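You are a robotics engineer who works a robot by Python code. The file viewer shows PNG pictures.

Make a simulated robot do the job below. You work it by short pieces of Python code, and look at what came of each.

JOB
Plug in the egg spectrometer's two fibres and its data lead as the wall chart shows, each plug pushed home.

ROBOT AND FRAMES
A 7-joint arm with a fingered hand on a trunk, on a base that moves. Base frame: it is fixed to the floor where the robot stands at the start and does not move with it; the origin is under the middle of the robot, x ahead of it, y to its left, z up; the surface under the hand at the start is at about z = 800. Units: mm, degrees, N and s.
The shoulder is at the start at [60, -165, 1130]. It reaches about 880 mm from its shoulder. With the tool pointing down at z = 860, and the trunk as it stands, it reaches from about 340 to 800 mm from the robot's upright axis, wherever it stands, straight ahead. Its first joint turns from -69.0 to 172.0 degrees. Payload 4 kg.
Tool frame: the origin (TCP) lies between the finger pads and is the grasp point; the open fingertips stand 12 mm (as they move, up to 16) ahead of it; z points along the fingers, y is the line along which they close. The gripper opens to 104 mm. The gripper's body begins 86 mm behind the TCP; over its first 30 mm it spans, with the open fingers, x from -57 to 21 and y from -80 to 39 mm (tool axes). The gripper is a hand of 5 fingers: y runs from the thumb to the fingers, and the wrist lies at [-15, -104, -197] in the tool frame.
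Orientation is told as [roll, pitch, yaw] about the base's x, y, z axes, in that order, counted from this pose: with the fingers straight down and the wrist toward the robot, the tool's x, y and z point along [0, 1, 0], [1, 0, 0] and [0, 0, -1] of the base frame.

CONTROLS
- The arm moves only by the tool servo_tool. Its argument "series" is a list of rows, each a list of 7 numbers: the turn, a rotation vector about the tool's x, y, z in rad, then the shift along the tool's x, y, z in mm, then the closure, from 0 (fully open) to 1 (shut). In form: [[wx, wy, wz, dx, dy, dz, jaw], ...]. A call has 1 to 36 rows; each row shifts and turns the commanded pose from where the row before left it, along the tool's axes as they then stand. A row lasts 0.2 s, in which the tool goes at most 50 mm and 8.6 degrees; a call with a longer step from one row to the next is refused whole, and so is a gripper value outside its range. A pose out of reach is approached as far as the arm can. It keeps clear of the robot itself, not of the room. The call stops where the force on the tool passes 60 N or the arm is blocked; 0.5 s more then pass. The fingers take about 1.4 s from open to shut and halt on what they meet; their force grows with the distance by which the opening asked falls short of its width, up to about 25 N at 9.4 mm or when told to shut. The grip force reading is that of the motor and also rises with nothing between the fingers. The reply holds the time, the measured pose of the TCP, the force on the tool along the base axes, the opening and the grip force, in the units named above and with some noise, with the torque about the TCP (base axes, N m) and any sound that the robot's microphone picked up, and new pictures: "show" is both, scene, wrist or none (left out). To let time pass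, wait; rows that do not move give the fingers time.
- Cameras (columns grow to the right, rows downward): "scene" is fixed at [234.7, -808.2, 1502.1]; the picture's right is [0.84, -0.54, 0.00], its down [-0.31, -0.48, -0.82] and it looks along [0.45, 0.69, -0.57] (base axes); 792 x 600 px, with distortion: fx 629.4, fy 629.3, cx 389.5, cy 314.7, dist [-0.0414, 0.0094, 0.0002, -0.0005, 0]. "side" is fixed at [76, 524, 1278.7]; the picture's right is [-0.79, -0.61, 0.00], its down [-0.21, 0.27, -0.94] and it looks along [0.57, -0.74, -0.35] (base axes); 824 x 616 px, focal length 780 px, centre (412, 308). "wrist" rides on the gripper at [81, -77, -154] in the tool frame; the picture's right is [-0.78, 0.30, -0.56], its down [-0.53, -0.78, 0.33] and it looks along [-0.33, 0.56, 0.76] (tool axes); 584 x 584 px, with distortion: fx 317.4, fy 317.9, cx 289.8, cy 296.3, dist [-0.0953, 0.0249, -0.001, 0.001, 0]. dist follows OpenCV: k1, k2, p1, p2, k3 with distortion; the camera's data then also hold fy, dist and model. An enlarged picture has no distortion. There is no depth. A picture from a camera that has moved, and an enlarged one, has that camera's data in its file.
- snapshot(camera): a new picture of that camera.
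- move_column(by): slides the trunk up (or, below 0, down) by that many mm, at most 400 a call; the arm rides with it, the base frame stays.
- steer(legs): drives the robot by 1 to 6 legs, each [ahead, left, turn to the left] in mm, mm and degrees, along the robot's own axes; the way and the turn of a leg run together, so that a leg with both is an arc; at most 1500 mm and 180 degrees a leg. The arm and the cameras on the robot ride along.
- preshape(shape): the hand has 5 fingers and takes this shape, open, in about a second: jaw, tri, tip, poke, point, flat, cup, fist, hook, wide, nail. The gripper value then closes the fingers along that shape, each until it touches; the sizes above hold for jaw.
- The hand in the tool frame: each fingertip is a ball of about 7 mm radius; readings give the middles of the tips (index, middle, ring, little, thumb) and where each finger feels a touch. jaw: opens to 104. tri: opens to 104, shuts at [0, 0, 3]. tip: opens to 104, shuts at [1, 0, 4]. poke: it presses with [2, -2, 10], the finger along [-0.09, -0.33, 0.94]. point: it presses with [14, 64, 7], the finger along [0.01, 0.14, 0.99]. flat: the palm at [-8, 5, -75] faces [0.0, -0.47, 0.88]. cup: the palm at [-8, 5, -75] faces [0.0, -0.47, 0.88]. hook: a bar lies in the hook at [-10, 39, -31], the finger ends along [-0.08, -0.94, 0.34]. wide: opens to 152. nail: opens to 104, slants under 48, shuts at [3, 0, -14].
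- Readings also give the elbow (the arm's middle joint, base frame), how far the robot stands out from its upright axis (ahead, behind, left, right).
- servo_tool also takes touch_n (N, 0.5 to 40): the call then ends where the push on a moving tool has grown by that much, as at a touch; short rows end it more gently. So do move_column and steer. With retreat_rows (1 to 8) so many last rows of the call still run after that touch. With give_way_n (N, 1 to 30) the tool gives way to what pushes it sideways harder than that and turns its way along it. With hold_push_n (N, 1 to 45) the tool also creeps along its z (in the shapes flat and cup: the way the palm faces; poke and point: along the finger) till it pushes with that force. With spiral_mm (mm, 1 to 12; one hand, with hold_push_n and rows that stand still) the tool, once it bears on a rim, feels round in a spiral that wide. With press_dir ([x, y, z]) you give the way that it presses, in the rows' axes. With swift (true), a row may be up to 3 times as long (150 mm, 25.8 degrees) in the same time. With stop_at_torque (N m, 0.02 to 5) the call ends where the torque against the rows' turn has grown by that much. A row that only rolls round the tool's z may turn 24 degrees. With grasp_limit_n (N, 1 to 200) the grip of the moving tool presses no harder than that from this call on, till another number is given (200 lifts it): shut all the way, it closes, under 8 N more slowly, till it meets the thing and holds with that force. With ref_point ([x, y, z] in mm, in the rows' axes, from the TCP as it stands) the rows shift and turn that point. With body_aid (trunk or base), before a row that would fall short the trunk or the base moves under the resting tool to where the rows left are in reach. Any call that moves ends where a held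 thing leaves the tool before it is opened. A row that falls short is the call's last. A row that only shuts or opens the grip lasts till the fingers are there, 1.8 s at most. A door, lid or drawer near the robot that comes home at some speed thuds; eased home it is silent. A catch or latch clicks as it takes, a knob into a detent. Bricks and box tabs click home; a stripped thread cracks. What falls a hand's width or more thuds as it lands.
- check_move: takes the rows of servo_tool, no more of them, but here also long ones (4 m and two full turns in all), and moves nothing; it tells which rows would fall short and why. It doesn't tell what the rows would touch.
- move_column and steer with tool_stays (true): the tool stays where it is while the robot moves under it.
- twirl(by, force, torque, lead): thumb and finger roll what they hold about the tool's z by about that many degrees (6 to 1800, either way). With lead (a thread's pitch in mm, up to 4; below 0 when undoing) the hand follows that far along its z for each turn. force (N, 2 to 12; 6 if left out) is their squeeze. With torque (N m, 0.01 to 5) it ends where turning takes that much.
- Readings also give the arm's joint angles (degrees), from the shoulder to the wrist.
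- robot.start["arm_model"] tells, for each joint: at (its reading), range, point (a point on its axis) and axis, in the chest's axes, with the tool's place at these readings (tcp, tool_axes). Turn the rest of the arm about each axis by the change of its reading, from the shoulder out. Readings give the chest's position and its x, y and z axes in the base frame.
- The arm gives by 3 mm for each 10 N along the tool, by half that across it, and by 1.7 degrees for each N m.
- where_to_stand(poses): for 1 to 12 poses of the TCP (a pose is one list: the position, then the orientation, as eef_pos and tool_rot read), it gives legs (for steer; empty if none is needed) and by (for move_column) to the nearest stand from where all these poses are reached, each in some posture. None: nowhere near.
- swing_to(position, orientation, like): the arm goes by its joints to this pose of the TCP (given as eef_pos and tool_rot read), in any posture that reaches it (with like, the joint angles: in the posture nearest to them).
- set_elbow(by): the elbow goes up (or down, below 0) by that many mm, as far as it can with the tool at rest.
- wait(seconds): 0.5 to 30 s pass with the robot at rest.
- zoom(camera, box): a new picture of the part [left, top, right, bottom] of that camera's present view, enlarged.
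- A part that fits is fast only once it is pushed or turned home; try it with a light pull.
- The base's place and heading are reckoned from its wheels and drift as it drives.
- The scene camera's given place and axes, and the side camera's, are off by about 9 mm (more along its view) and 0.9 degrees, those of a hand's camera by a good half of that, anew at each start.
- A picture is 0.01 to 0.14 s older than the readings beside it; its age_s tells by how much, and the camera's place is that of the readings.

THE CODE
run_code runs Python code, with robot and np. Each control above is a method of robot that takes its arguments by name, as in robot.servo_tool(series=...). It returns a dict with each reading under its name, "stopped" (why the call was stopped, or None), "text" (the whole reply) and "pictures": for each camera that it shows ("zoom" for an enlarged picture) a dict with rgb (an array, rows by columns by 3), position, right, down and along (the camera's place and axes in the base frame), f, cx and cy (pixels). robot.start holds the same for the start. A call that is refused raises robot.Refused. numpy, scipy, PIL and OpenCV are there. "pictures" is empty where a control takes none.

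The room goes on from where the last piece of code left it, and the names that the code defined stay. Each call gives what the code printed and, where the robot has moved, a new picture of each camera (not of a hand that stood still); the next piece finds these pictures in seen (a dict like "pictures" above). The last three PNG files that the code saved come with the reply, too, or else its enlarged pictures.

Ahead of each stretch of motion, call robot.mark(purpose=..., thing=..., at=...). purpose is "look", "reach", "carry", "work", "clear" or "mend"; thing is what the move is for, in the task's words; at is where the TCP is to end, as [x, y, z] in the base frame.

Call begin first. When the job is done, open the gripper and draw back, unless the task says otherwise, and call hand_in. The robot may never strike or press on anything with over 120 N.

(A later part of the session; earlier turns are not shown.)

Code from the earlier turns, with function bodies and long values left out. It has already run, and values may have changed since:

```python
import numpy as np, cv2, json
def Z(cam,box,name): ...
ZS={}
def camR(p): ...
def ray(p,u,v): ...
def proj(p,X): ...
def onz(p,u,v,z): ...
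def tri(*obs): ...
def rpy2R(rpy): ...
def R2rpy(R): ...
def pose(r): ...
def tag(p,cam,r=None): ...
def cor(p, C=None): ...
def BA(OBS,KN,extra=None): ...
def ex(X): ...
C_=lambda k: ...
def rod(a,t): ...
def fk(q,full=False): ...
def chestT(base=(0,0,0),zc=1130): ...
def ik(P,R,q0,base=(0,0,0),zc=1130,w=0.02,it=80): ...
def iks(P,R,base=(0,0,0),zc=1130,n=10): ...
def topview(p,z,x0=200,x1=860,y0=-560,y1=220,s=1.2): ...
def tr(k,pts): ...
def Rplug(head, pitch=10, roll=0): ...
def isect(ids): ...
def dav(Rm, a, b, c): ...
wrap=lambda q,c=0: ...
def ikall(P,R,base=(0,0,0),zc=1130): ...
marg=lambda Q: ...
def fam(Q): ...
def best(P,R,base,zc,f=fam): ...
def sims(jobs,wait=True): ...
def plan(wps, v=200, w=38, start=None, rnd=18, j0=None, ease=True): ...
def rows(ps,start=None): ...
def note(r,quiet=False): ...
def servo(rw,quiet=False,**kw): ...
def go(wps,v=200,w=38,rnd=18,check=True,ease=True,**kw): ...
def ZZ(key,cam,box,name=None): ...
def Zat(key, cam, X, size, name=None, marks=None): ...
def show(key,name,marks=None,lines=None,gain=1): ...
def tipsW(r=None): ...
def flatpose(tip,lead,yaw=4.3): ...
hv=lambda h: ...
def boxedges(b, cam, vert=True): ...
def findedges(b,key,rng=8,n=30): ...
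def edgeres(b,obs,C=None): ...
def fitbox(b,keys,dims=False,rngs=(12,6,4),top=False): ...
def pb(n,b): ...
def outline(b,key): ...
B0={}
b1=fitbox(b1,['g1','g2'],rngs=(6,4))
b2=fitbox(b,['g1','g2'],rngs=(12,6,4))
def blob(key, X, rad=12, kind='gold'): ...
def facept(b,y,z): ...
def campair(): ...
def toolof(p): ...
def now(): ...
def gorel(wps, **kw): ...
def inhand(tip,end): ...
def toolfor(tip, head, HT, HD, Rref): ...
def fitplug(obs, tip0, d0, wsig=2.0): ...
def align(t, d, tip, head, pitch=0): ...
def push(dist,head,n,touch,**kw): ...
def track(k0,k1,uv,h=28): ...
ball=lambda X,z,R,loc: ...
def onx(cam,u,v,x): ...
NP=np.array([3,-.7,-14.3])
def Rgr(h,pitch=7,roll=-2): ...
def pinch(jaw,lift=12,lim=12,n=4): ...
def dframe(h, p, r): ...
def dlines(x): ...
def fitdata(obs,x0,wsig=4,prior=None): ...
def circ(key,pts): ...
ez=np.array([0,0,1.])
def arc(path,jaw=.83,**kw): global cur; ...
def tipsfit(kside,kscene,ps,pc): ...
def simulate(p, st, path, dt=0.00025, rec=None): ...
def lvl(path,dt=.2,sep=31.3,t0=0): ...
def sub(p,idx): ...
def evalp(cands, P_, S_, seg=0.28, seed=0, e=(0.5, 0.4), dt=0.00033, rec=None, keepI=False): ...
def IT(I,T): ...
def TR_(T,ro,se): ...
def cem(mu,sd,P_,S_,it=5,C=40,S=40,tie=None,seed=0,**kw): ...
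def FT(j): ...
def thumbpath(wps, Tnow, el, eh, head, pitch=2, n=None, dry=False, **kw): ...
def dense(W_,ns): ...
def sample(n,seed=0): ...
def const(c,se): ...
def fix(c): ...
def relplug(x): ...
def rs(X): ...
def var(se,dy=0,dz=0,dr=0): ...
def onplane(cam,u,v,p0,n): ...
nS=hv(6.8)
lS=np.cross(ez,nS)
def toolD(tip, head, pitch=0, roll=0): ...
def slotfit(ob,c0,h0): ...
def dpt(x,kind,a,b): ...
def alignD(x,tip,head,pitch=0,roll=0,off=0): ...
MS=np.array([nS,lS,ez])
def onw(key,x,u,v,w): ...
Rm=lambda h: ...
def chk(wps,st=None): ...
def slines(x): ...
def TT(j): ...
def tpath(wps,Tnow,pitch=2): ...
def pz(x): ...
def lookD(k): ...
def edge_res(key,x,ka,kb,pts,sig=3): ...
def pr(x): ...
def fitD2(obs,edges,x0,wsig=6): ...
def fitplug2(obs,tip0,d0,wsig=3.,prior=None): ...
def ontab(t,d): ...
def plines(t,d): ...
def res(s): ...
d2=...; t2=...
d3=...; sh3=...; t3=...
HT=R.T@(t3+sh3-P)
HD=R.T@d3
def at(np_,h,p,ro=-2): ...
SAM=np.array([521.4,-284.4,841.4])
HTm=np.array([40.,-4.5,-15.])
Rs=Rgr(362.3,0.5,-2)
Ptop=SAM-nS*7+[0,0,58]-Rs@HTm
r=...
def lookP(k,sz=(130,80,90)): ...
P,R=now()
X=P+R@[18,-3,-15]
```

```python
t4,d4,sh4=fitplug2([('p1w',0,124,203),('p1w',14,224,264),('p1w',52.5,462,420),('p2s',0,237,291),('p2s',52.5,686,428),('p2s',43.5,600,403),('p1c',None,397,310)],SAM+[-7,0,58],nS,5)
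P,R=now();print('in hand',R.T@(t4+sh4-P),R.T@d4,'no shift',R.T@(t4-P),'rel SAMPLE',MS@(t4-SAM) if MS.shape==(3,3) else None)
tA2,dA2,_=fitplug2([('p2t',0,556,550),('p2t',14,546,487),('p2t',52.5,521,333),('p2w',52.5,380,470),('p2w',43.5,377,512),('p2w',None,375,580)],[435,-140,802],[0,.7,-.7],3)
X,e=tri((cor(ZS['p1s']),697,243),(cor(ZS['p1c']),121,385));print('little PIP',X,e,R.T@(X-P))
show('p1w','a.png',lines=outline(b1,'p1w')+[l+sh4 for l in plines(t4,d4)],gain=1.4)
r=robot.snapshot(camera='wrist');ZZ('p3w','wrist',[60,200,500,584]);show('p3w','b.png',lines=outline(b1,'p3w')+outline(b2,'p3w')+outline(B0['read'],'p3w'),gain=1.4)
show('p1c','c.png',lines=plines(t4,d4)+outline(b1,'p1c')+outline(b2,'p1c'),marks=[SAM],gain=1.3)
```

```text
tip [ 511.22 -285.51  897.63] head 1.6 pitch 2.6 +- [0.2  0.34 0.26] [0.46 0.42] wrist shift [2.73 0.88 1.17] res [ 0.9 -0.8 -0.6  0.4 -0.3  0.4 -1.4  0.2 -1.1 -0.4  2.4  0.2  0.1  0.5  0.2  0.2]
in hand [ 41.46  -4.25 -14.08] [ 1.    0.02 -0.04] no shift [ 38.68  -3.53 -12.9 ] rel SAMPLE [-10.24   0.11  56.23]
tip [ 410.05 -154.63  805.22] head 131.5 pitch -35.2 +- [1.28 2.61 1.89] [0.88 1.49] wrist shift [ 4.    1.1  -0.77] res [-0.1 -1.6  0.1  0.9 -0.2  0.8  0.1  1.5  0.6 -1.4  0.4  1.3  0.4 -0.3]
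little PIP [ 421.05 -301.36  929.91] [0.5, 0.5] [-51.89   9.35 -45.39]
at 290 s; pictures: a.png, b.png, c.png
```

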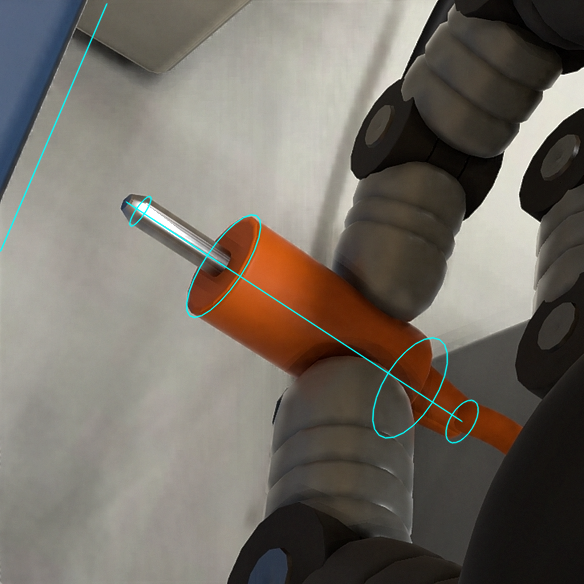

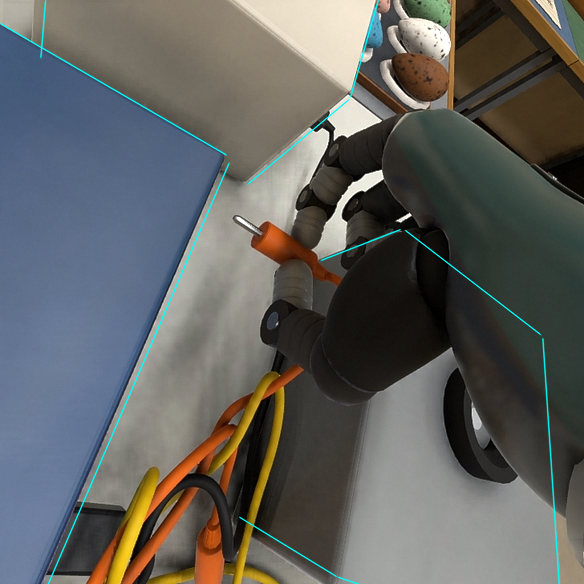

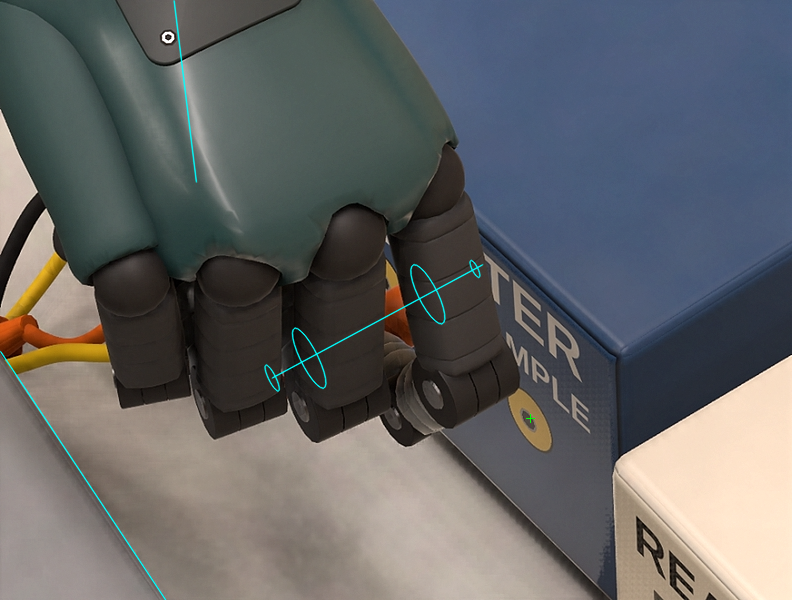

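```python
Pg,Rg=align(t4,d4,SAM-nS*4.2,6.3,1.5);P,R=now()
r=gorel([(Pg+[0,0,48],Rg,1.),(Pg,Rg,1.)],v=25,w=20,rnd=3,touch_n=3,grasp_limit_n=13,check=True,extra=[[0,0,0,0,0,0,1.]]);print(r['fingertips'][0],r['fingertips'][4],now()[0],Pg)
lookP('p4',(130,90,80))
```

```text
t 293.4 stop: None pos [478.1, -292.4, 829.1] rot [-1.0, -2.0, -82.8] F [0.4, -0.2, 0.3] open 5.6 grip 13.2 q [85.3, 32.6, -124.1, 75.0, -115.5, 80.3, -43.2] zc 1248.8
    touch: [[6.1, 5.1, -11.7], -, -, -, [6.8, -6.3, -11.0]] | joints allow a turn about the tool's z of: [70.0, -100.0]
[5.9, 9.0, -14.3] [4.1, -11.9, -14.8] [ 479.42 -292.7   828.88] [ 479.21 -293.81  829.13]
at 295 s; pictures: scene, wrist, side, a.png, b.png, c.png
```

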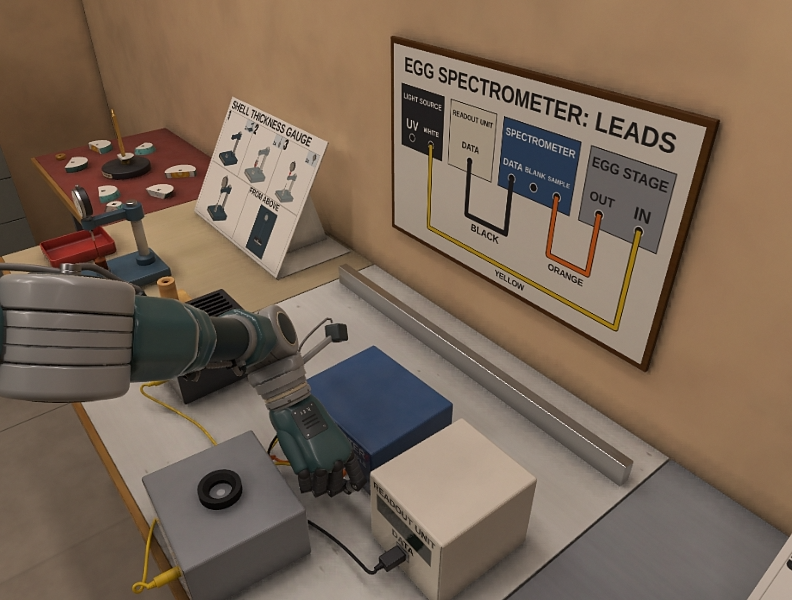

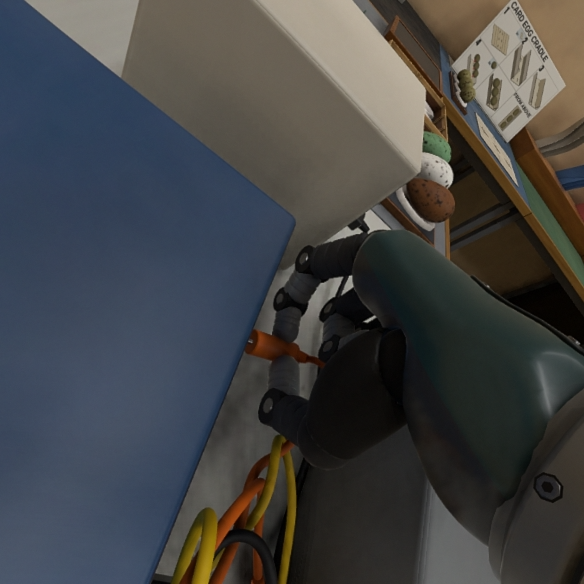

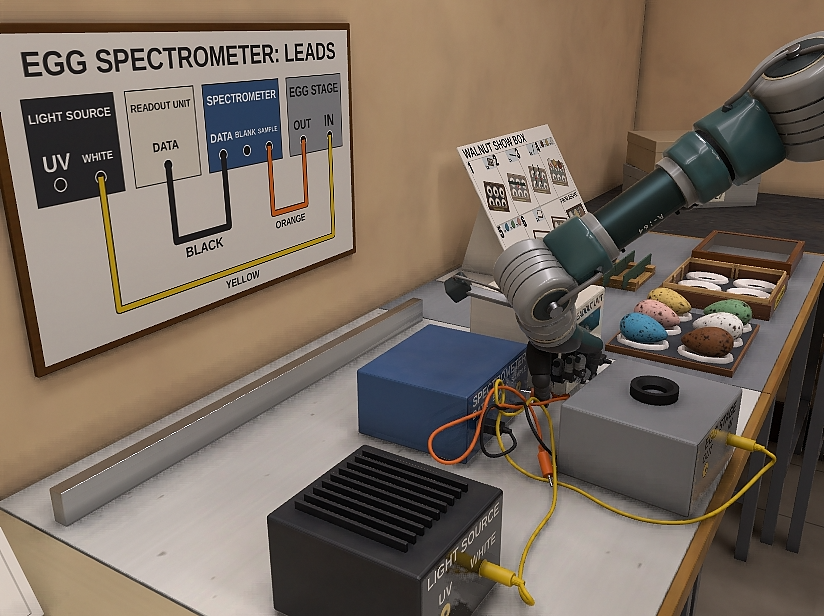

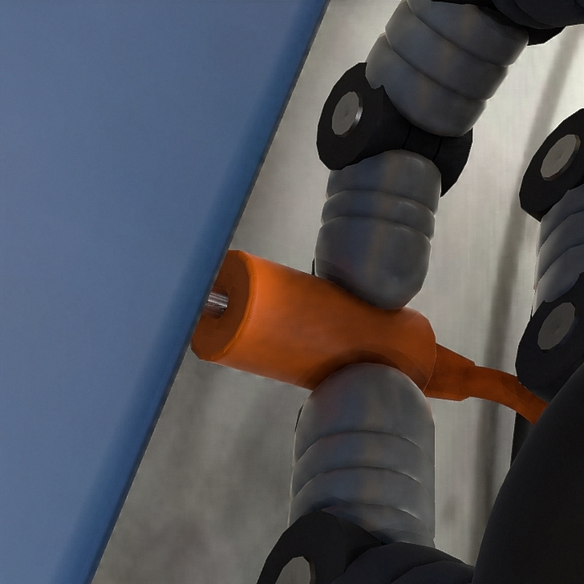

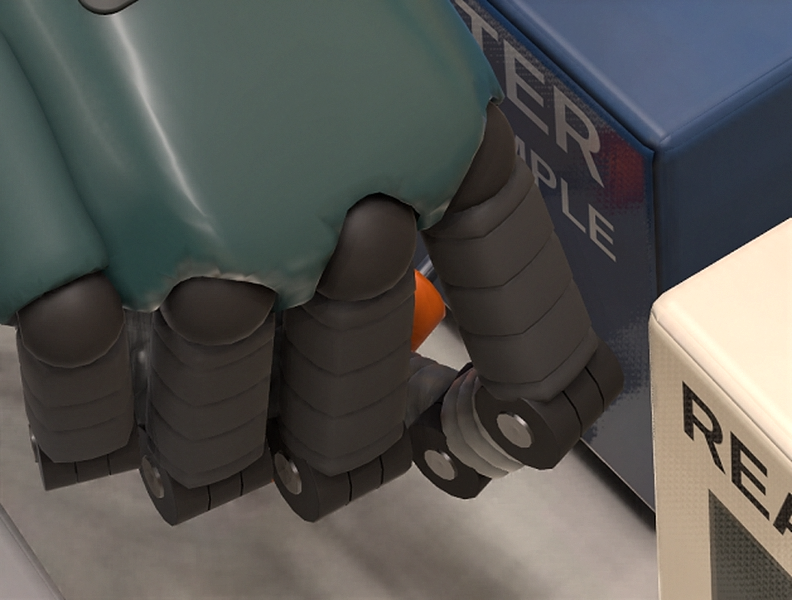

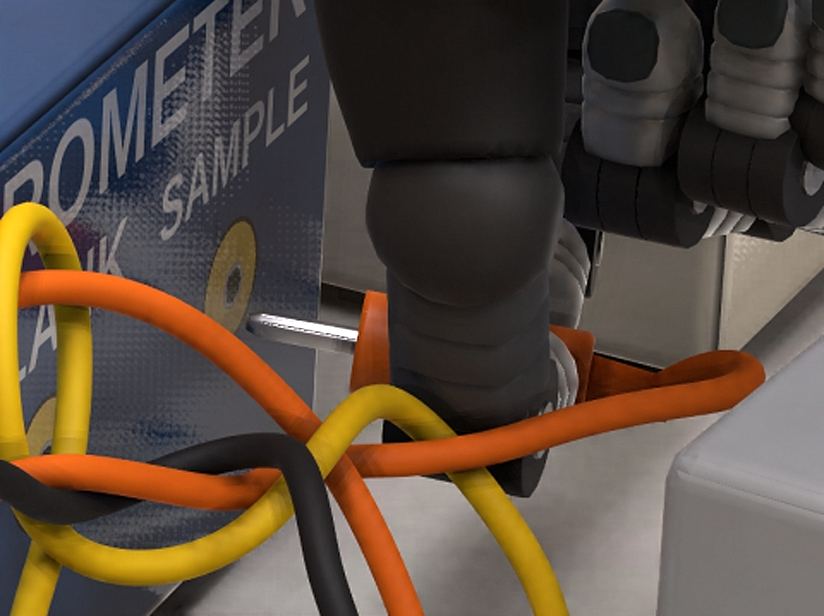

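```python
P,R=now()
Zat('p5c','scene',SAM-nS*18,40);show('p5c','b.png',gain=1.6)
r=robot.snapshot(camera='wrist');ZZ('p5w','wrist',[120,130,400,410])
t5,d5,sh5=fitplug2([('p4w',14,226,305),('p4w',None,208,298),('p4w',52.5,471,380),('p4s',0,248,323),('p4s',None,355,340),('p4s',None,600,379)],SAM+[-4,3,0],hv(18),3)
print('rel SAMPLE',MS@(t5-SAM))
show('p5w','a.png',lines=[l+sh5 for l in outline(b1,'p5w')+outline(B0['read'],'p5w')+plines(t5,d5)],gain=1.6)
show('p5c','b.png',lines=plines(t5,d5),marks=[SAM],gain=1.6)
show('p4s','c.png',lines=plines(t5,d5),marks=[SAM],gain=1.4)
```

```text
tip [ 514.78 -277.25  840.72] head 22.1 pitch 2.7 +- [1.45 2.62 1.48] [0.58 0.55] wrist shift [ 0.95  0.68 -0.29] res [ 0.2 -0.4 -0.3 -0.1  0.1 -0.   0.  -0.   0.   0.3  0.2 -0.1]
rel SAMPLE [-5.72  7.88 -0.68]
at 295 s; pictures: a.png, b.png, c.png
```

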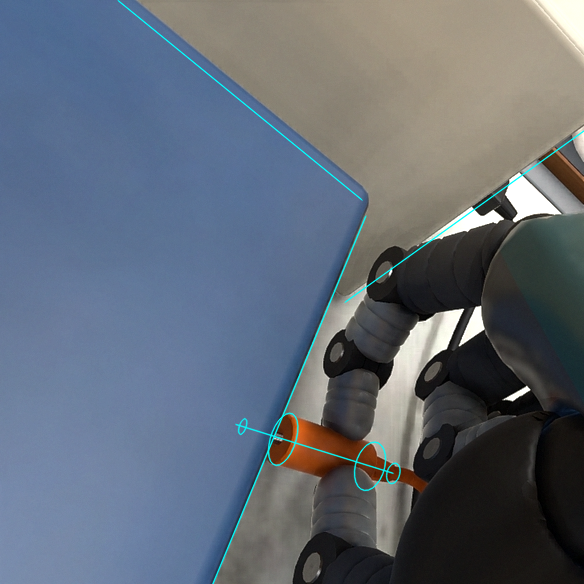

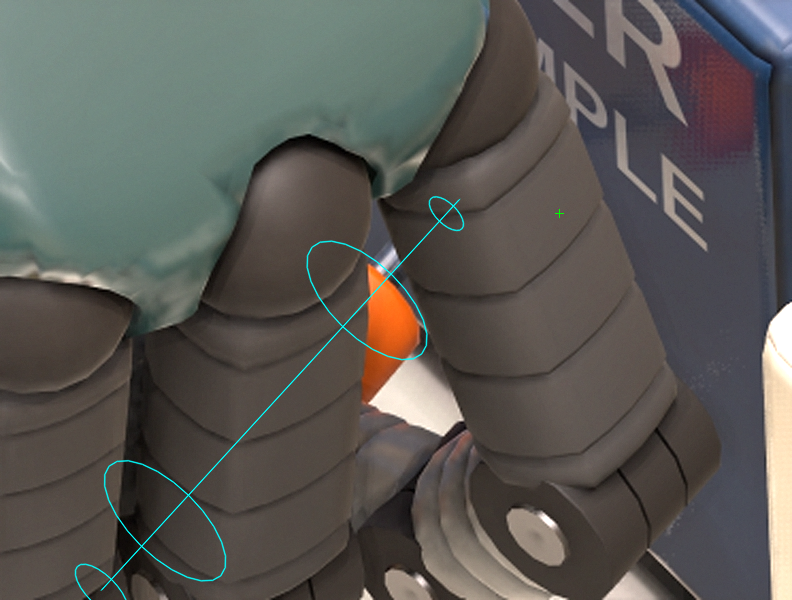

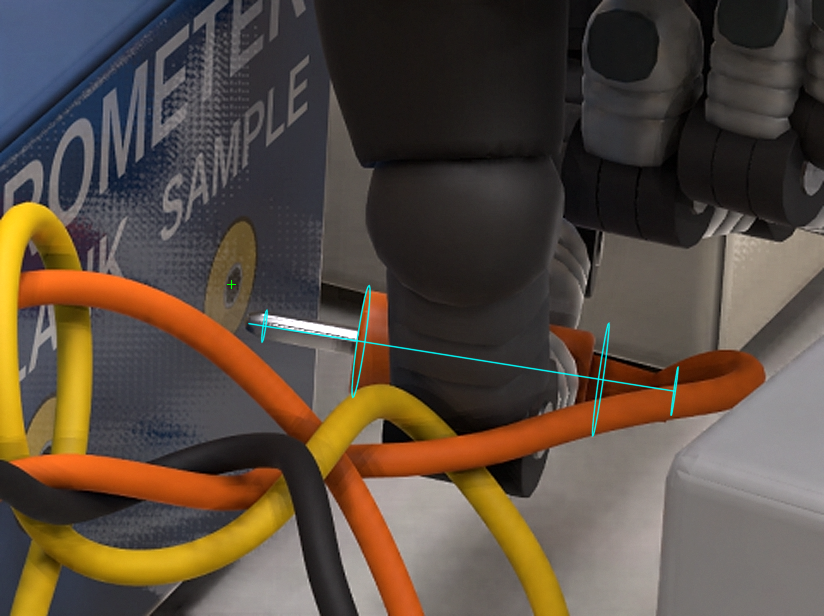

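```python
Pg,Rg=align(t5,d5,SAM-nS*3.3+lS*.8,13,2.2);P,R=now();print(P,Pg)
robot.mark(purpose='work',thing='orange fibre plug into the SAMPLE socket',at=[float(c) for c in Pg+nS*17])
r=gorel([(Pg,Rg,1.)],v=12,w=14,touch_n=3,check=True,extra=[[0,0,0,0,0,0,1.]]);print(r['fingertips'][0],r['fingertips'][4],now()[0],Pg)
lookP('p6',(130,45,70))
```

```text
[ 479.41 -292.8   828.98] [ 480.53 -293.76  830.02]
t 296.1 stop: None pos [479.6, -295.7, 829.9] rot [-1.6, -1.9, -91.8] F [0.8, 0.7, 0.6] open 5.9 grip 13.0 q [83.9, 30.5, -122.0, 69.0, -110.4, 84.2, -41.1] zc 1248.8
    touch: [[5.9, 3.6, -11.4], -, -, -, [6.0, -7.7, -11.2]] | joints allow a turn about the tool's z of: [50.0, -100.0]
[8.7, 8.5, -14.1] [2.1, -12.2, -15.0] [ 481.5  -295.09  830.01] [ 480.53 -293.76  830.02]
at 297 s; pictures: scene, wrist, side, a.png, b.png, c.png
```

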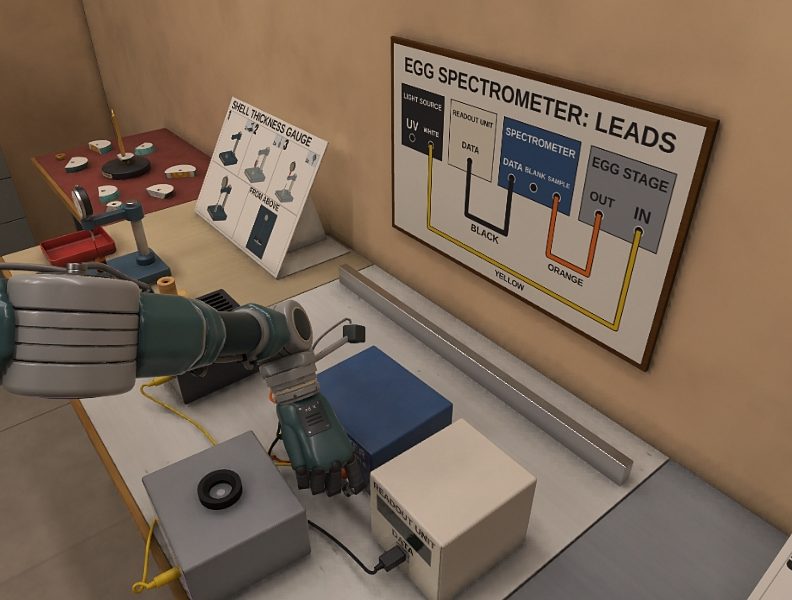

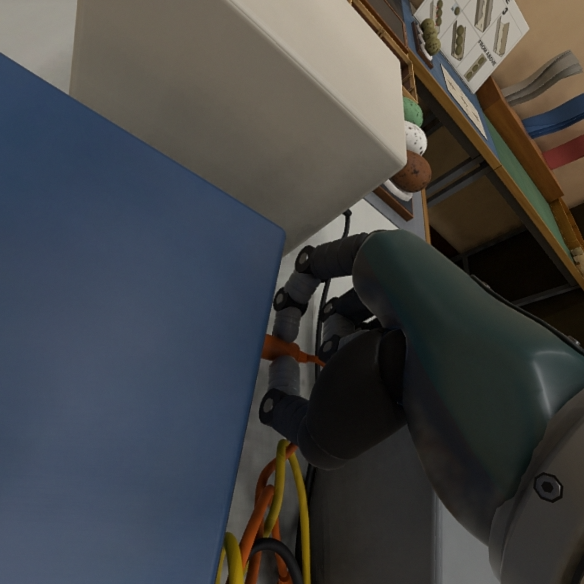

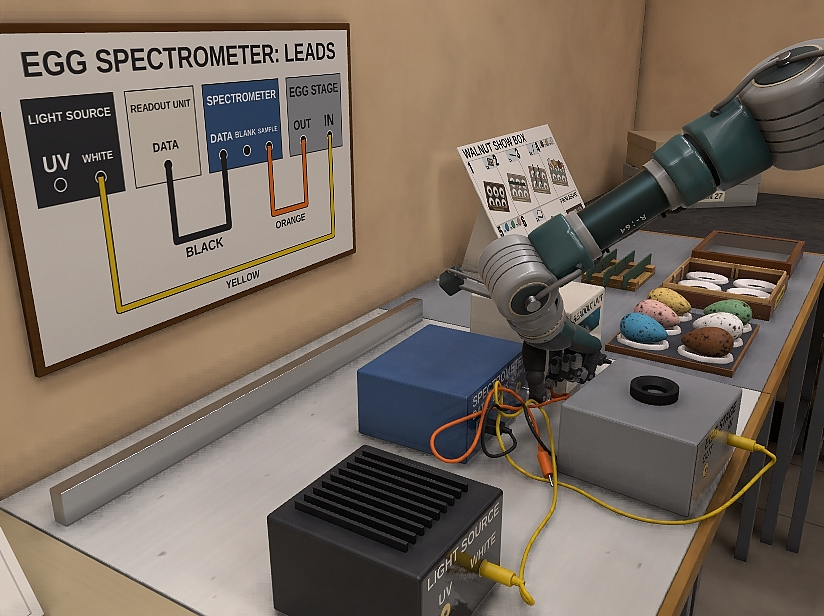

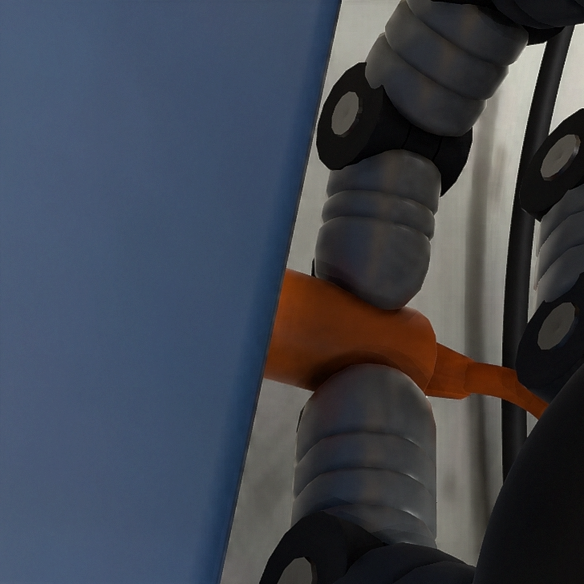

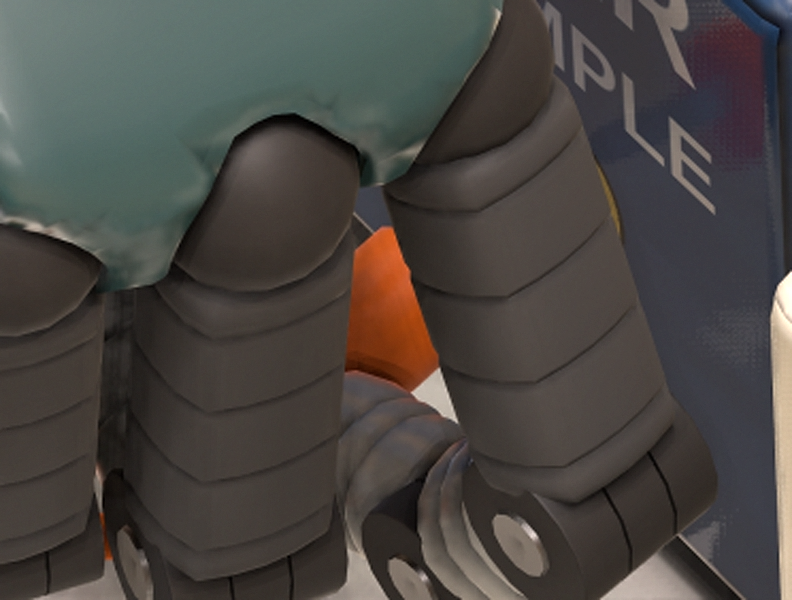

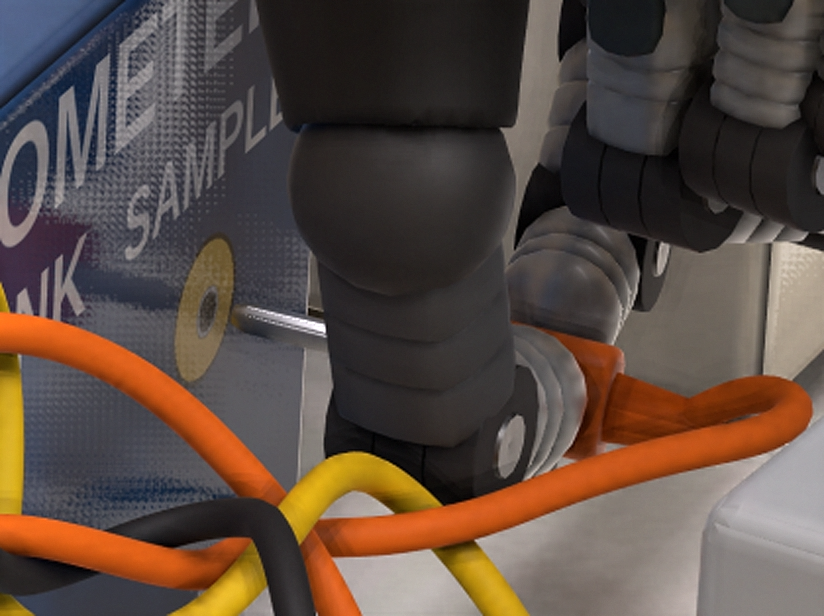

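```python
t6,d6,sh6=fitplug2([('p6w',14,226,305),('p6w',None,275.5,321),('p6w',52.5,471,380),('p6s',0,231,316),('p6s',None,322,337),('p6s',None,607,403),('p6s',None,680,421),('p6c',None,396.5,311.5)],SAM+[-3,0,0],hv(13),3)
print('rel SAMPLE',MS@(t6-SAM),'hole in side',proj(cor(ZS['p6s']),SAM))
show('p6c','b.png',lines=plines(t6,d6),marks=[SAM],gain=1.6)
show('p6s','c.png',lines=plines(t6,d6),marks=[SAM],gain=1.4)
```

```text
tip [ 518.29 -284.66  841.48] head 13.6 pitch 3.1 +- [0.24 0.22 0.19] [0.63 0.44] wrist shift [2.28 1.   1.29] res [ 0.3  0.2  0.3 -0.5  0.2 -0.1  0.  -0.1 -0.3  0.4 -0.   0.8  0.3  0.4]
rel SAMPLE [-3.12  0.11  0.08] hole in side [[204.85 310.01]]
at 297 s; pictures: b.png, c.png
```

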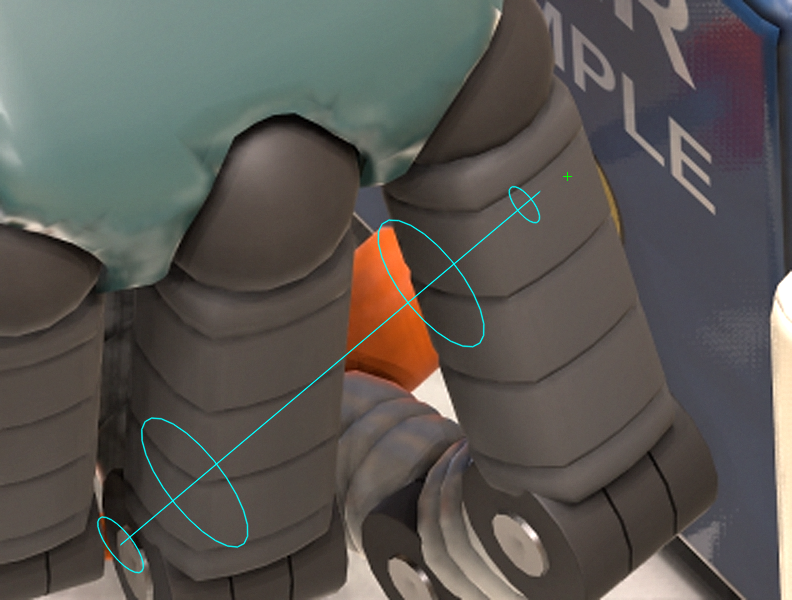

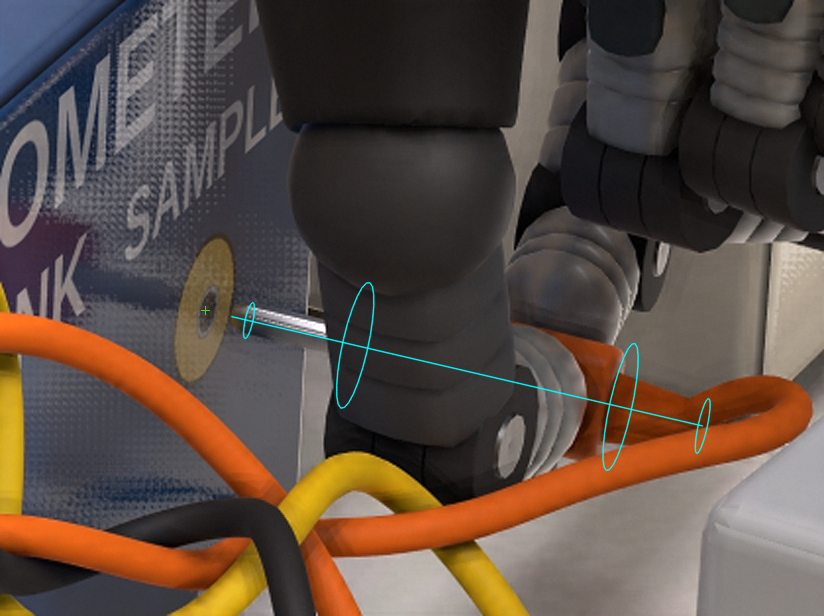

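```python
P,R=now();P0_=P.copy()
st=[(2,0,0),(2,.1,0),(2,.5,.2),(1.8,1.2,.5),(1.8,1.3,.5),(1.8,1.1,.4),(1.8,.4,0)]
r=servo([[0,0,0,*[float(v) for v in R.T@(MS.T@np.array(s))],1.] for s in st]+[[0,0,0,0,0,0,1.]],touch_n=8,grasp_limit_n=15);print(r['fingertips'][0],r['fingertips'][4],MS@(now()[0]-P0_),r['wrist_torque'])
Zat('p7s','side',SAM-nS*22,70);show('p7s','c.png',gain=1.4,marks=[SAM])
P,R=now();Zat('p7w','wrist',P+R@[8,-3,-15],130);show('p7w','a.png',gain=1.6)
Zat('p7c','scene',SAM-nS*18,45);show('p7c','b.png',gain=1.6)
```

```text
t 298.8 stop: None pos [490.4, -290.6, 830.7] rot [-1.6, -2.0, -91.9] F [-2.5, -2.6, -0.5] open 5.5 grip 15.1 q [83.4, 28.5, -121.4, 65.4, -109.6, 84.3, -42.8] zc 1246.3
    touch: [[7.9, 4.3, -11.8], -, -, -, [5.1, -7.1, -11.2]] | joints allow a turn about the tool's z of: [50.0, -100.0]
[7.8, 8.8, -13.8] [2.1, -12.2, -15.0] [9.67 2.65 0.85] [0.02, -0.01, -0.07]
at 299 s; pictures: scene, wrist, side, c.png, a.png, b.png
```

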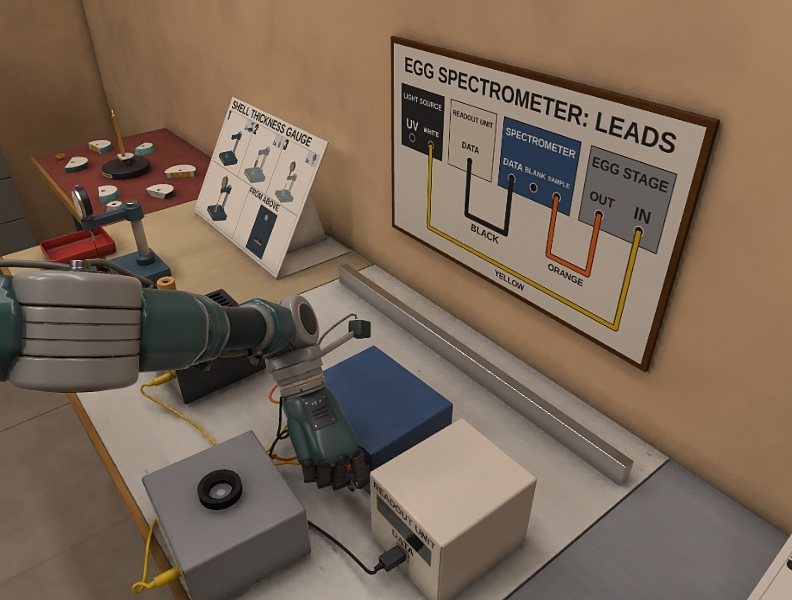

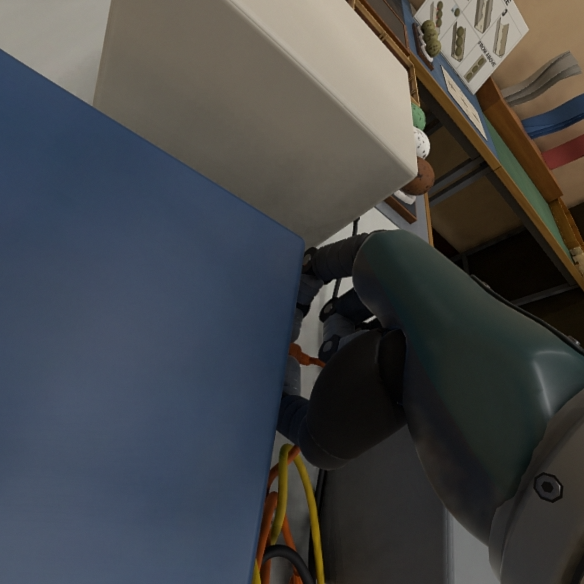

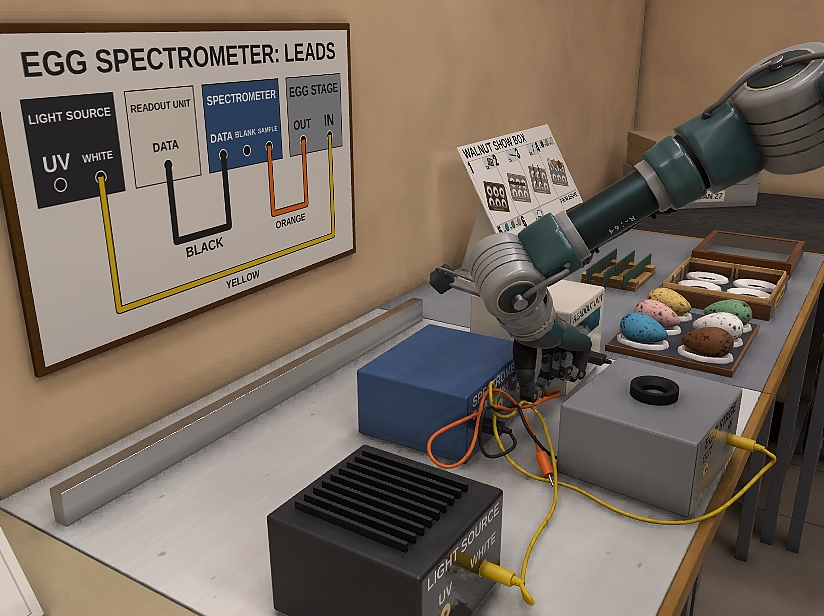

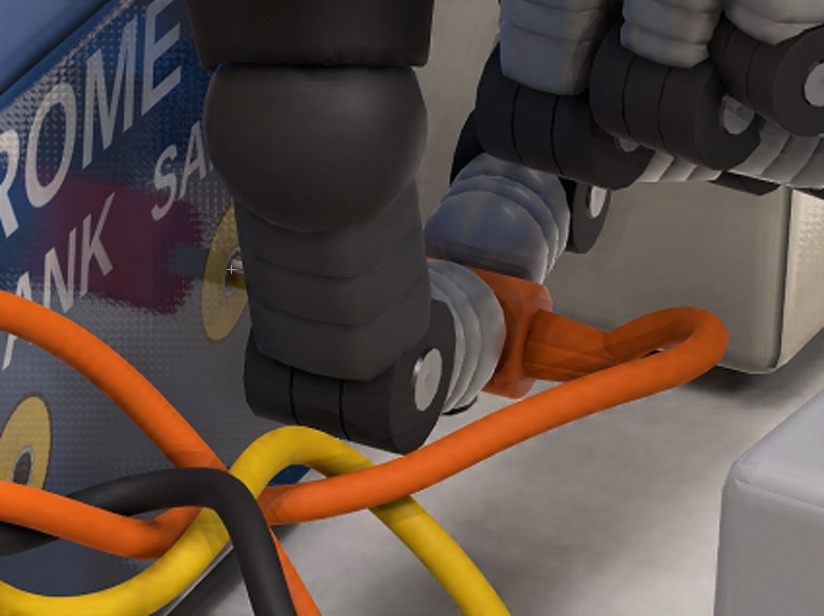

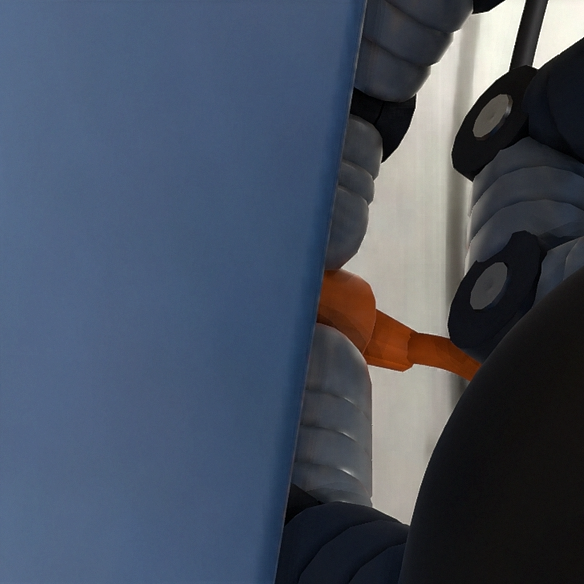

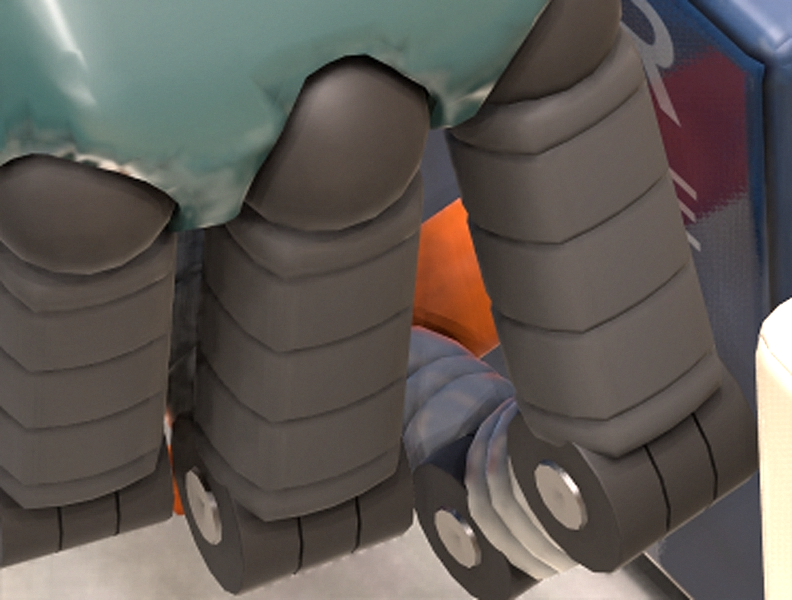

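```python
P,R=now()
r=servo([[0,0,0,*[float(v) for v in R.T@(nS*1.6)],1.]]*9,touch_n=11.5,grasp_limit_n=16);print(r['fingertips'][0],r['fingertips'][4],MS@(now()[0]-P0_),r['wrist_torque'])
Zat('p8s','side',SAM-nS*22,70);show('p8s','c.png',gain=1.4,marks=[SAM,SAM-38.5*nS,SAM-29.5*nS])
Zat('p8c','scene',SAM-nS*18,70);show('p8c','b.png',gain=1.6)
```

```text
t 300.9 stop: None pos [500.8, -288.4, 831.9] rot [-1.7, -1.9, -92.0] F [-10.5, -3.1, -1.2] open 4.5 grip 15.4 q [82.7, 26.4, -120.8, 60.9, -108.9, 83.9, -45.3] zc 1247.5
    touch: [[2.2, 5.1, -10.4], -, -, -, [-1.5, -7.2, -10.8]] | joints allow a turn about the tool's z of: [40.0, -100.0] | heard: snap
[4.1, 8.4, -12.6] [-0.9, -12.5, -15.2] [21.34  3.34  2.09] [0.01, -0.17, -0.05]
at 301 s; pictures: scene, wrist, side, c.png, b.png
```

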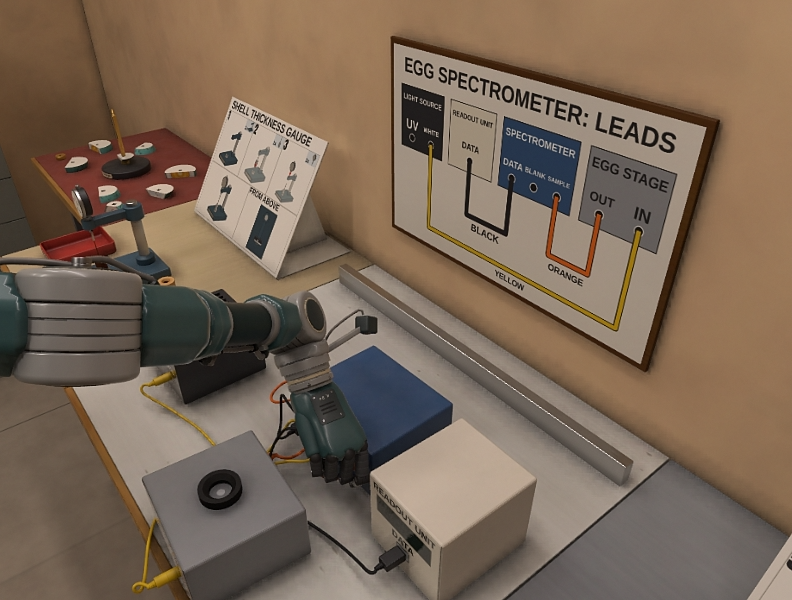

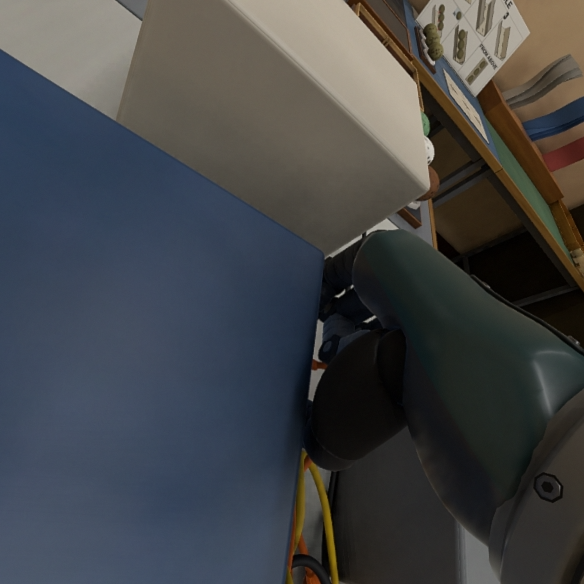

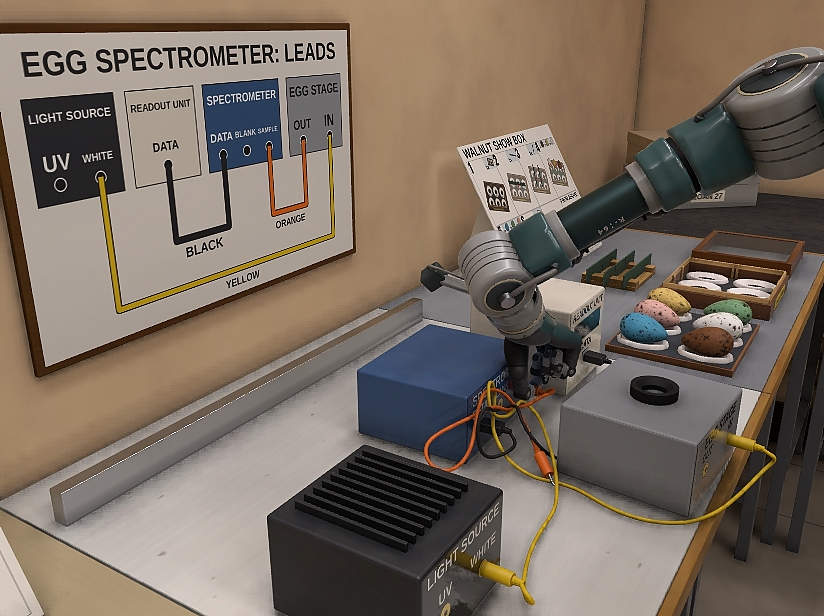

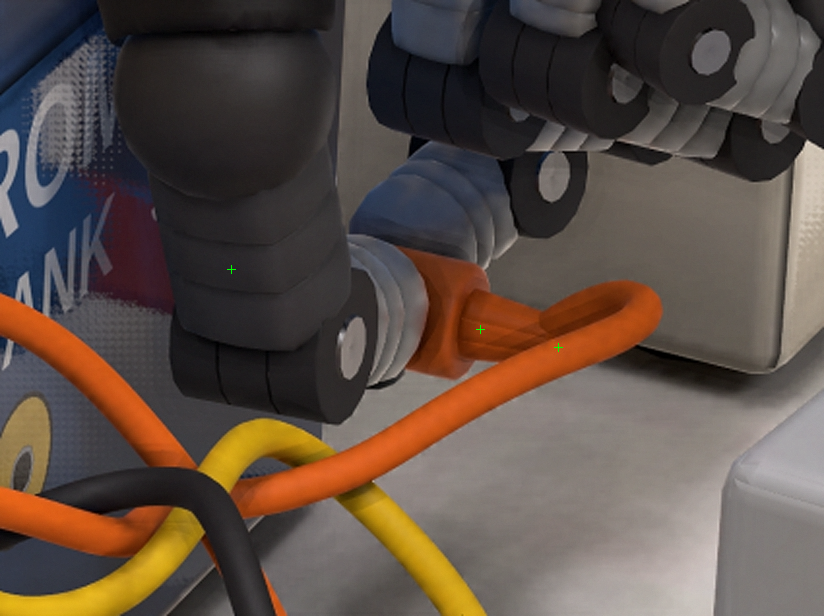

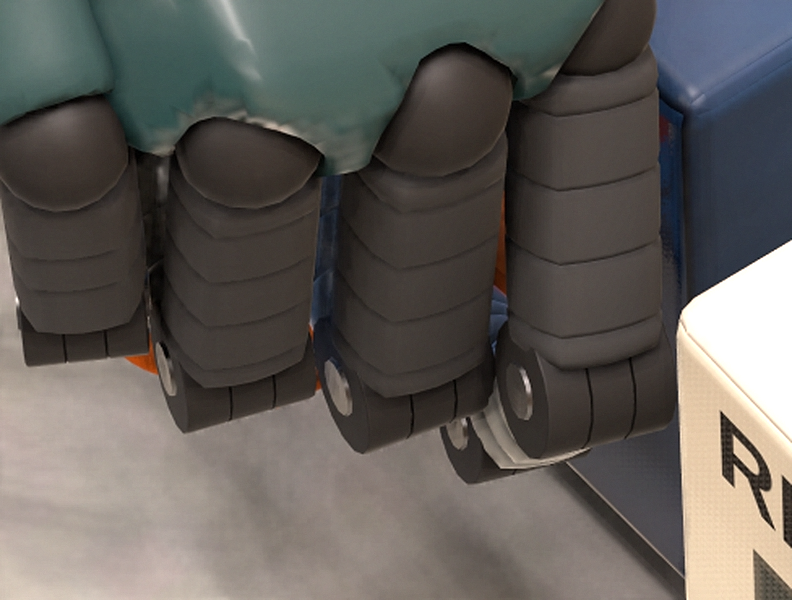

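```python
P,R=now();s=R.T@(-nS*2.1-lS*.15-ez*.08)
r=servo([[0,0,0,*[float(v) for v in s],1.]]*7+[[0,0,0,0,0,0,1.]]*2);print(r['fingertips'][0],r['fingertips'][4],MS@(now()[0]-P0_),r['wrist_torque'])
Zat('p9s','side',SAM-nS*22,70);show('p9s','c.png',gain=1.4,marks=[SAM,SAM-38.5*nS,SAM-29.5*nS])
```

```text
t 302.9 stop: None pos [495.1, -288.8, 832.7] rot [-1.4, -1.7, -91.6] F [7.7, 1.2, -0.8] open 4.8 grip 15.4 q [83.6, 28.5, -121.1, 65.3, -109.9, 84.1, -43.1] zc 1247.6
    mean force: [8.44, 1.05, -0.93] | touch: [[0.7, 4.4, -10.3], -, -, -, [3.3, -8.7, -10.9]] | joints allow a turn about the tool's z of: [50.0, -100.0]
[3.6, 8.3, -13.9] [2.3, -13.4, -14.3] [15.41  3.06  1.95] [-0.06, 0.1, 0.02]
at 303 s; pictures: scene, wrist, side, c.png
```

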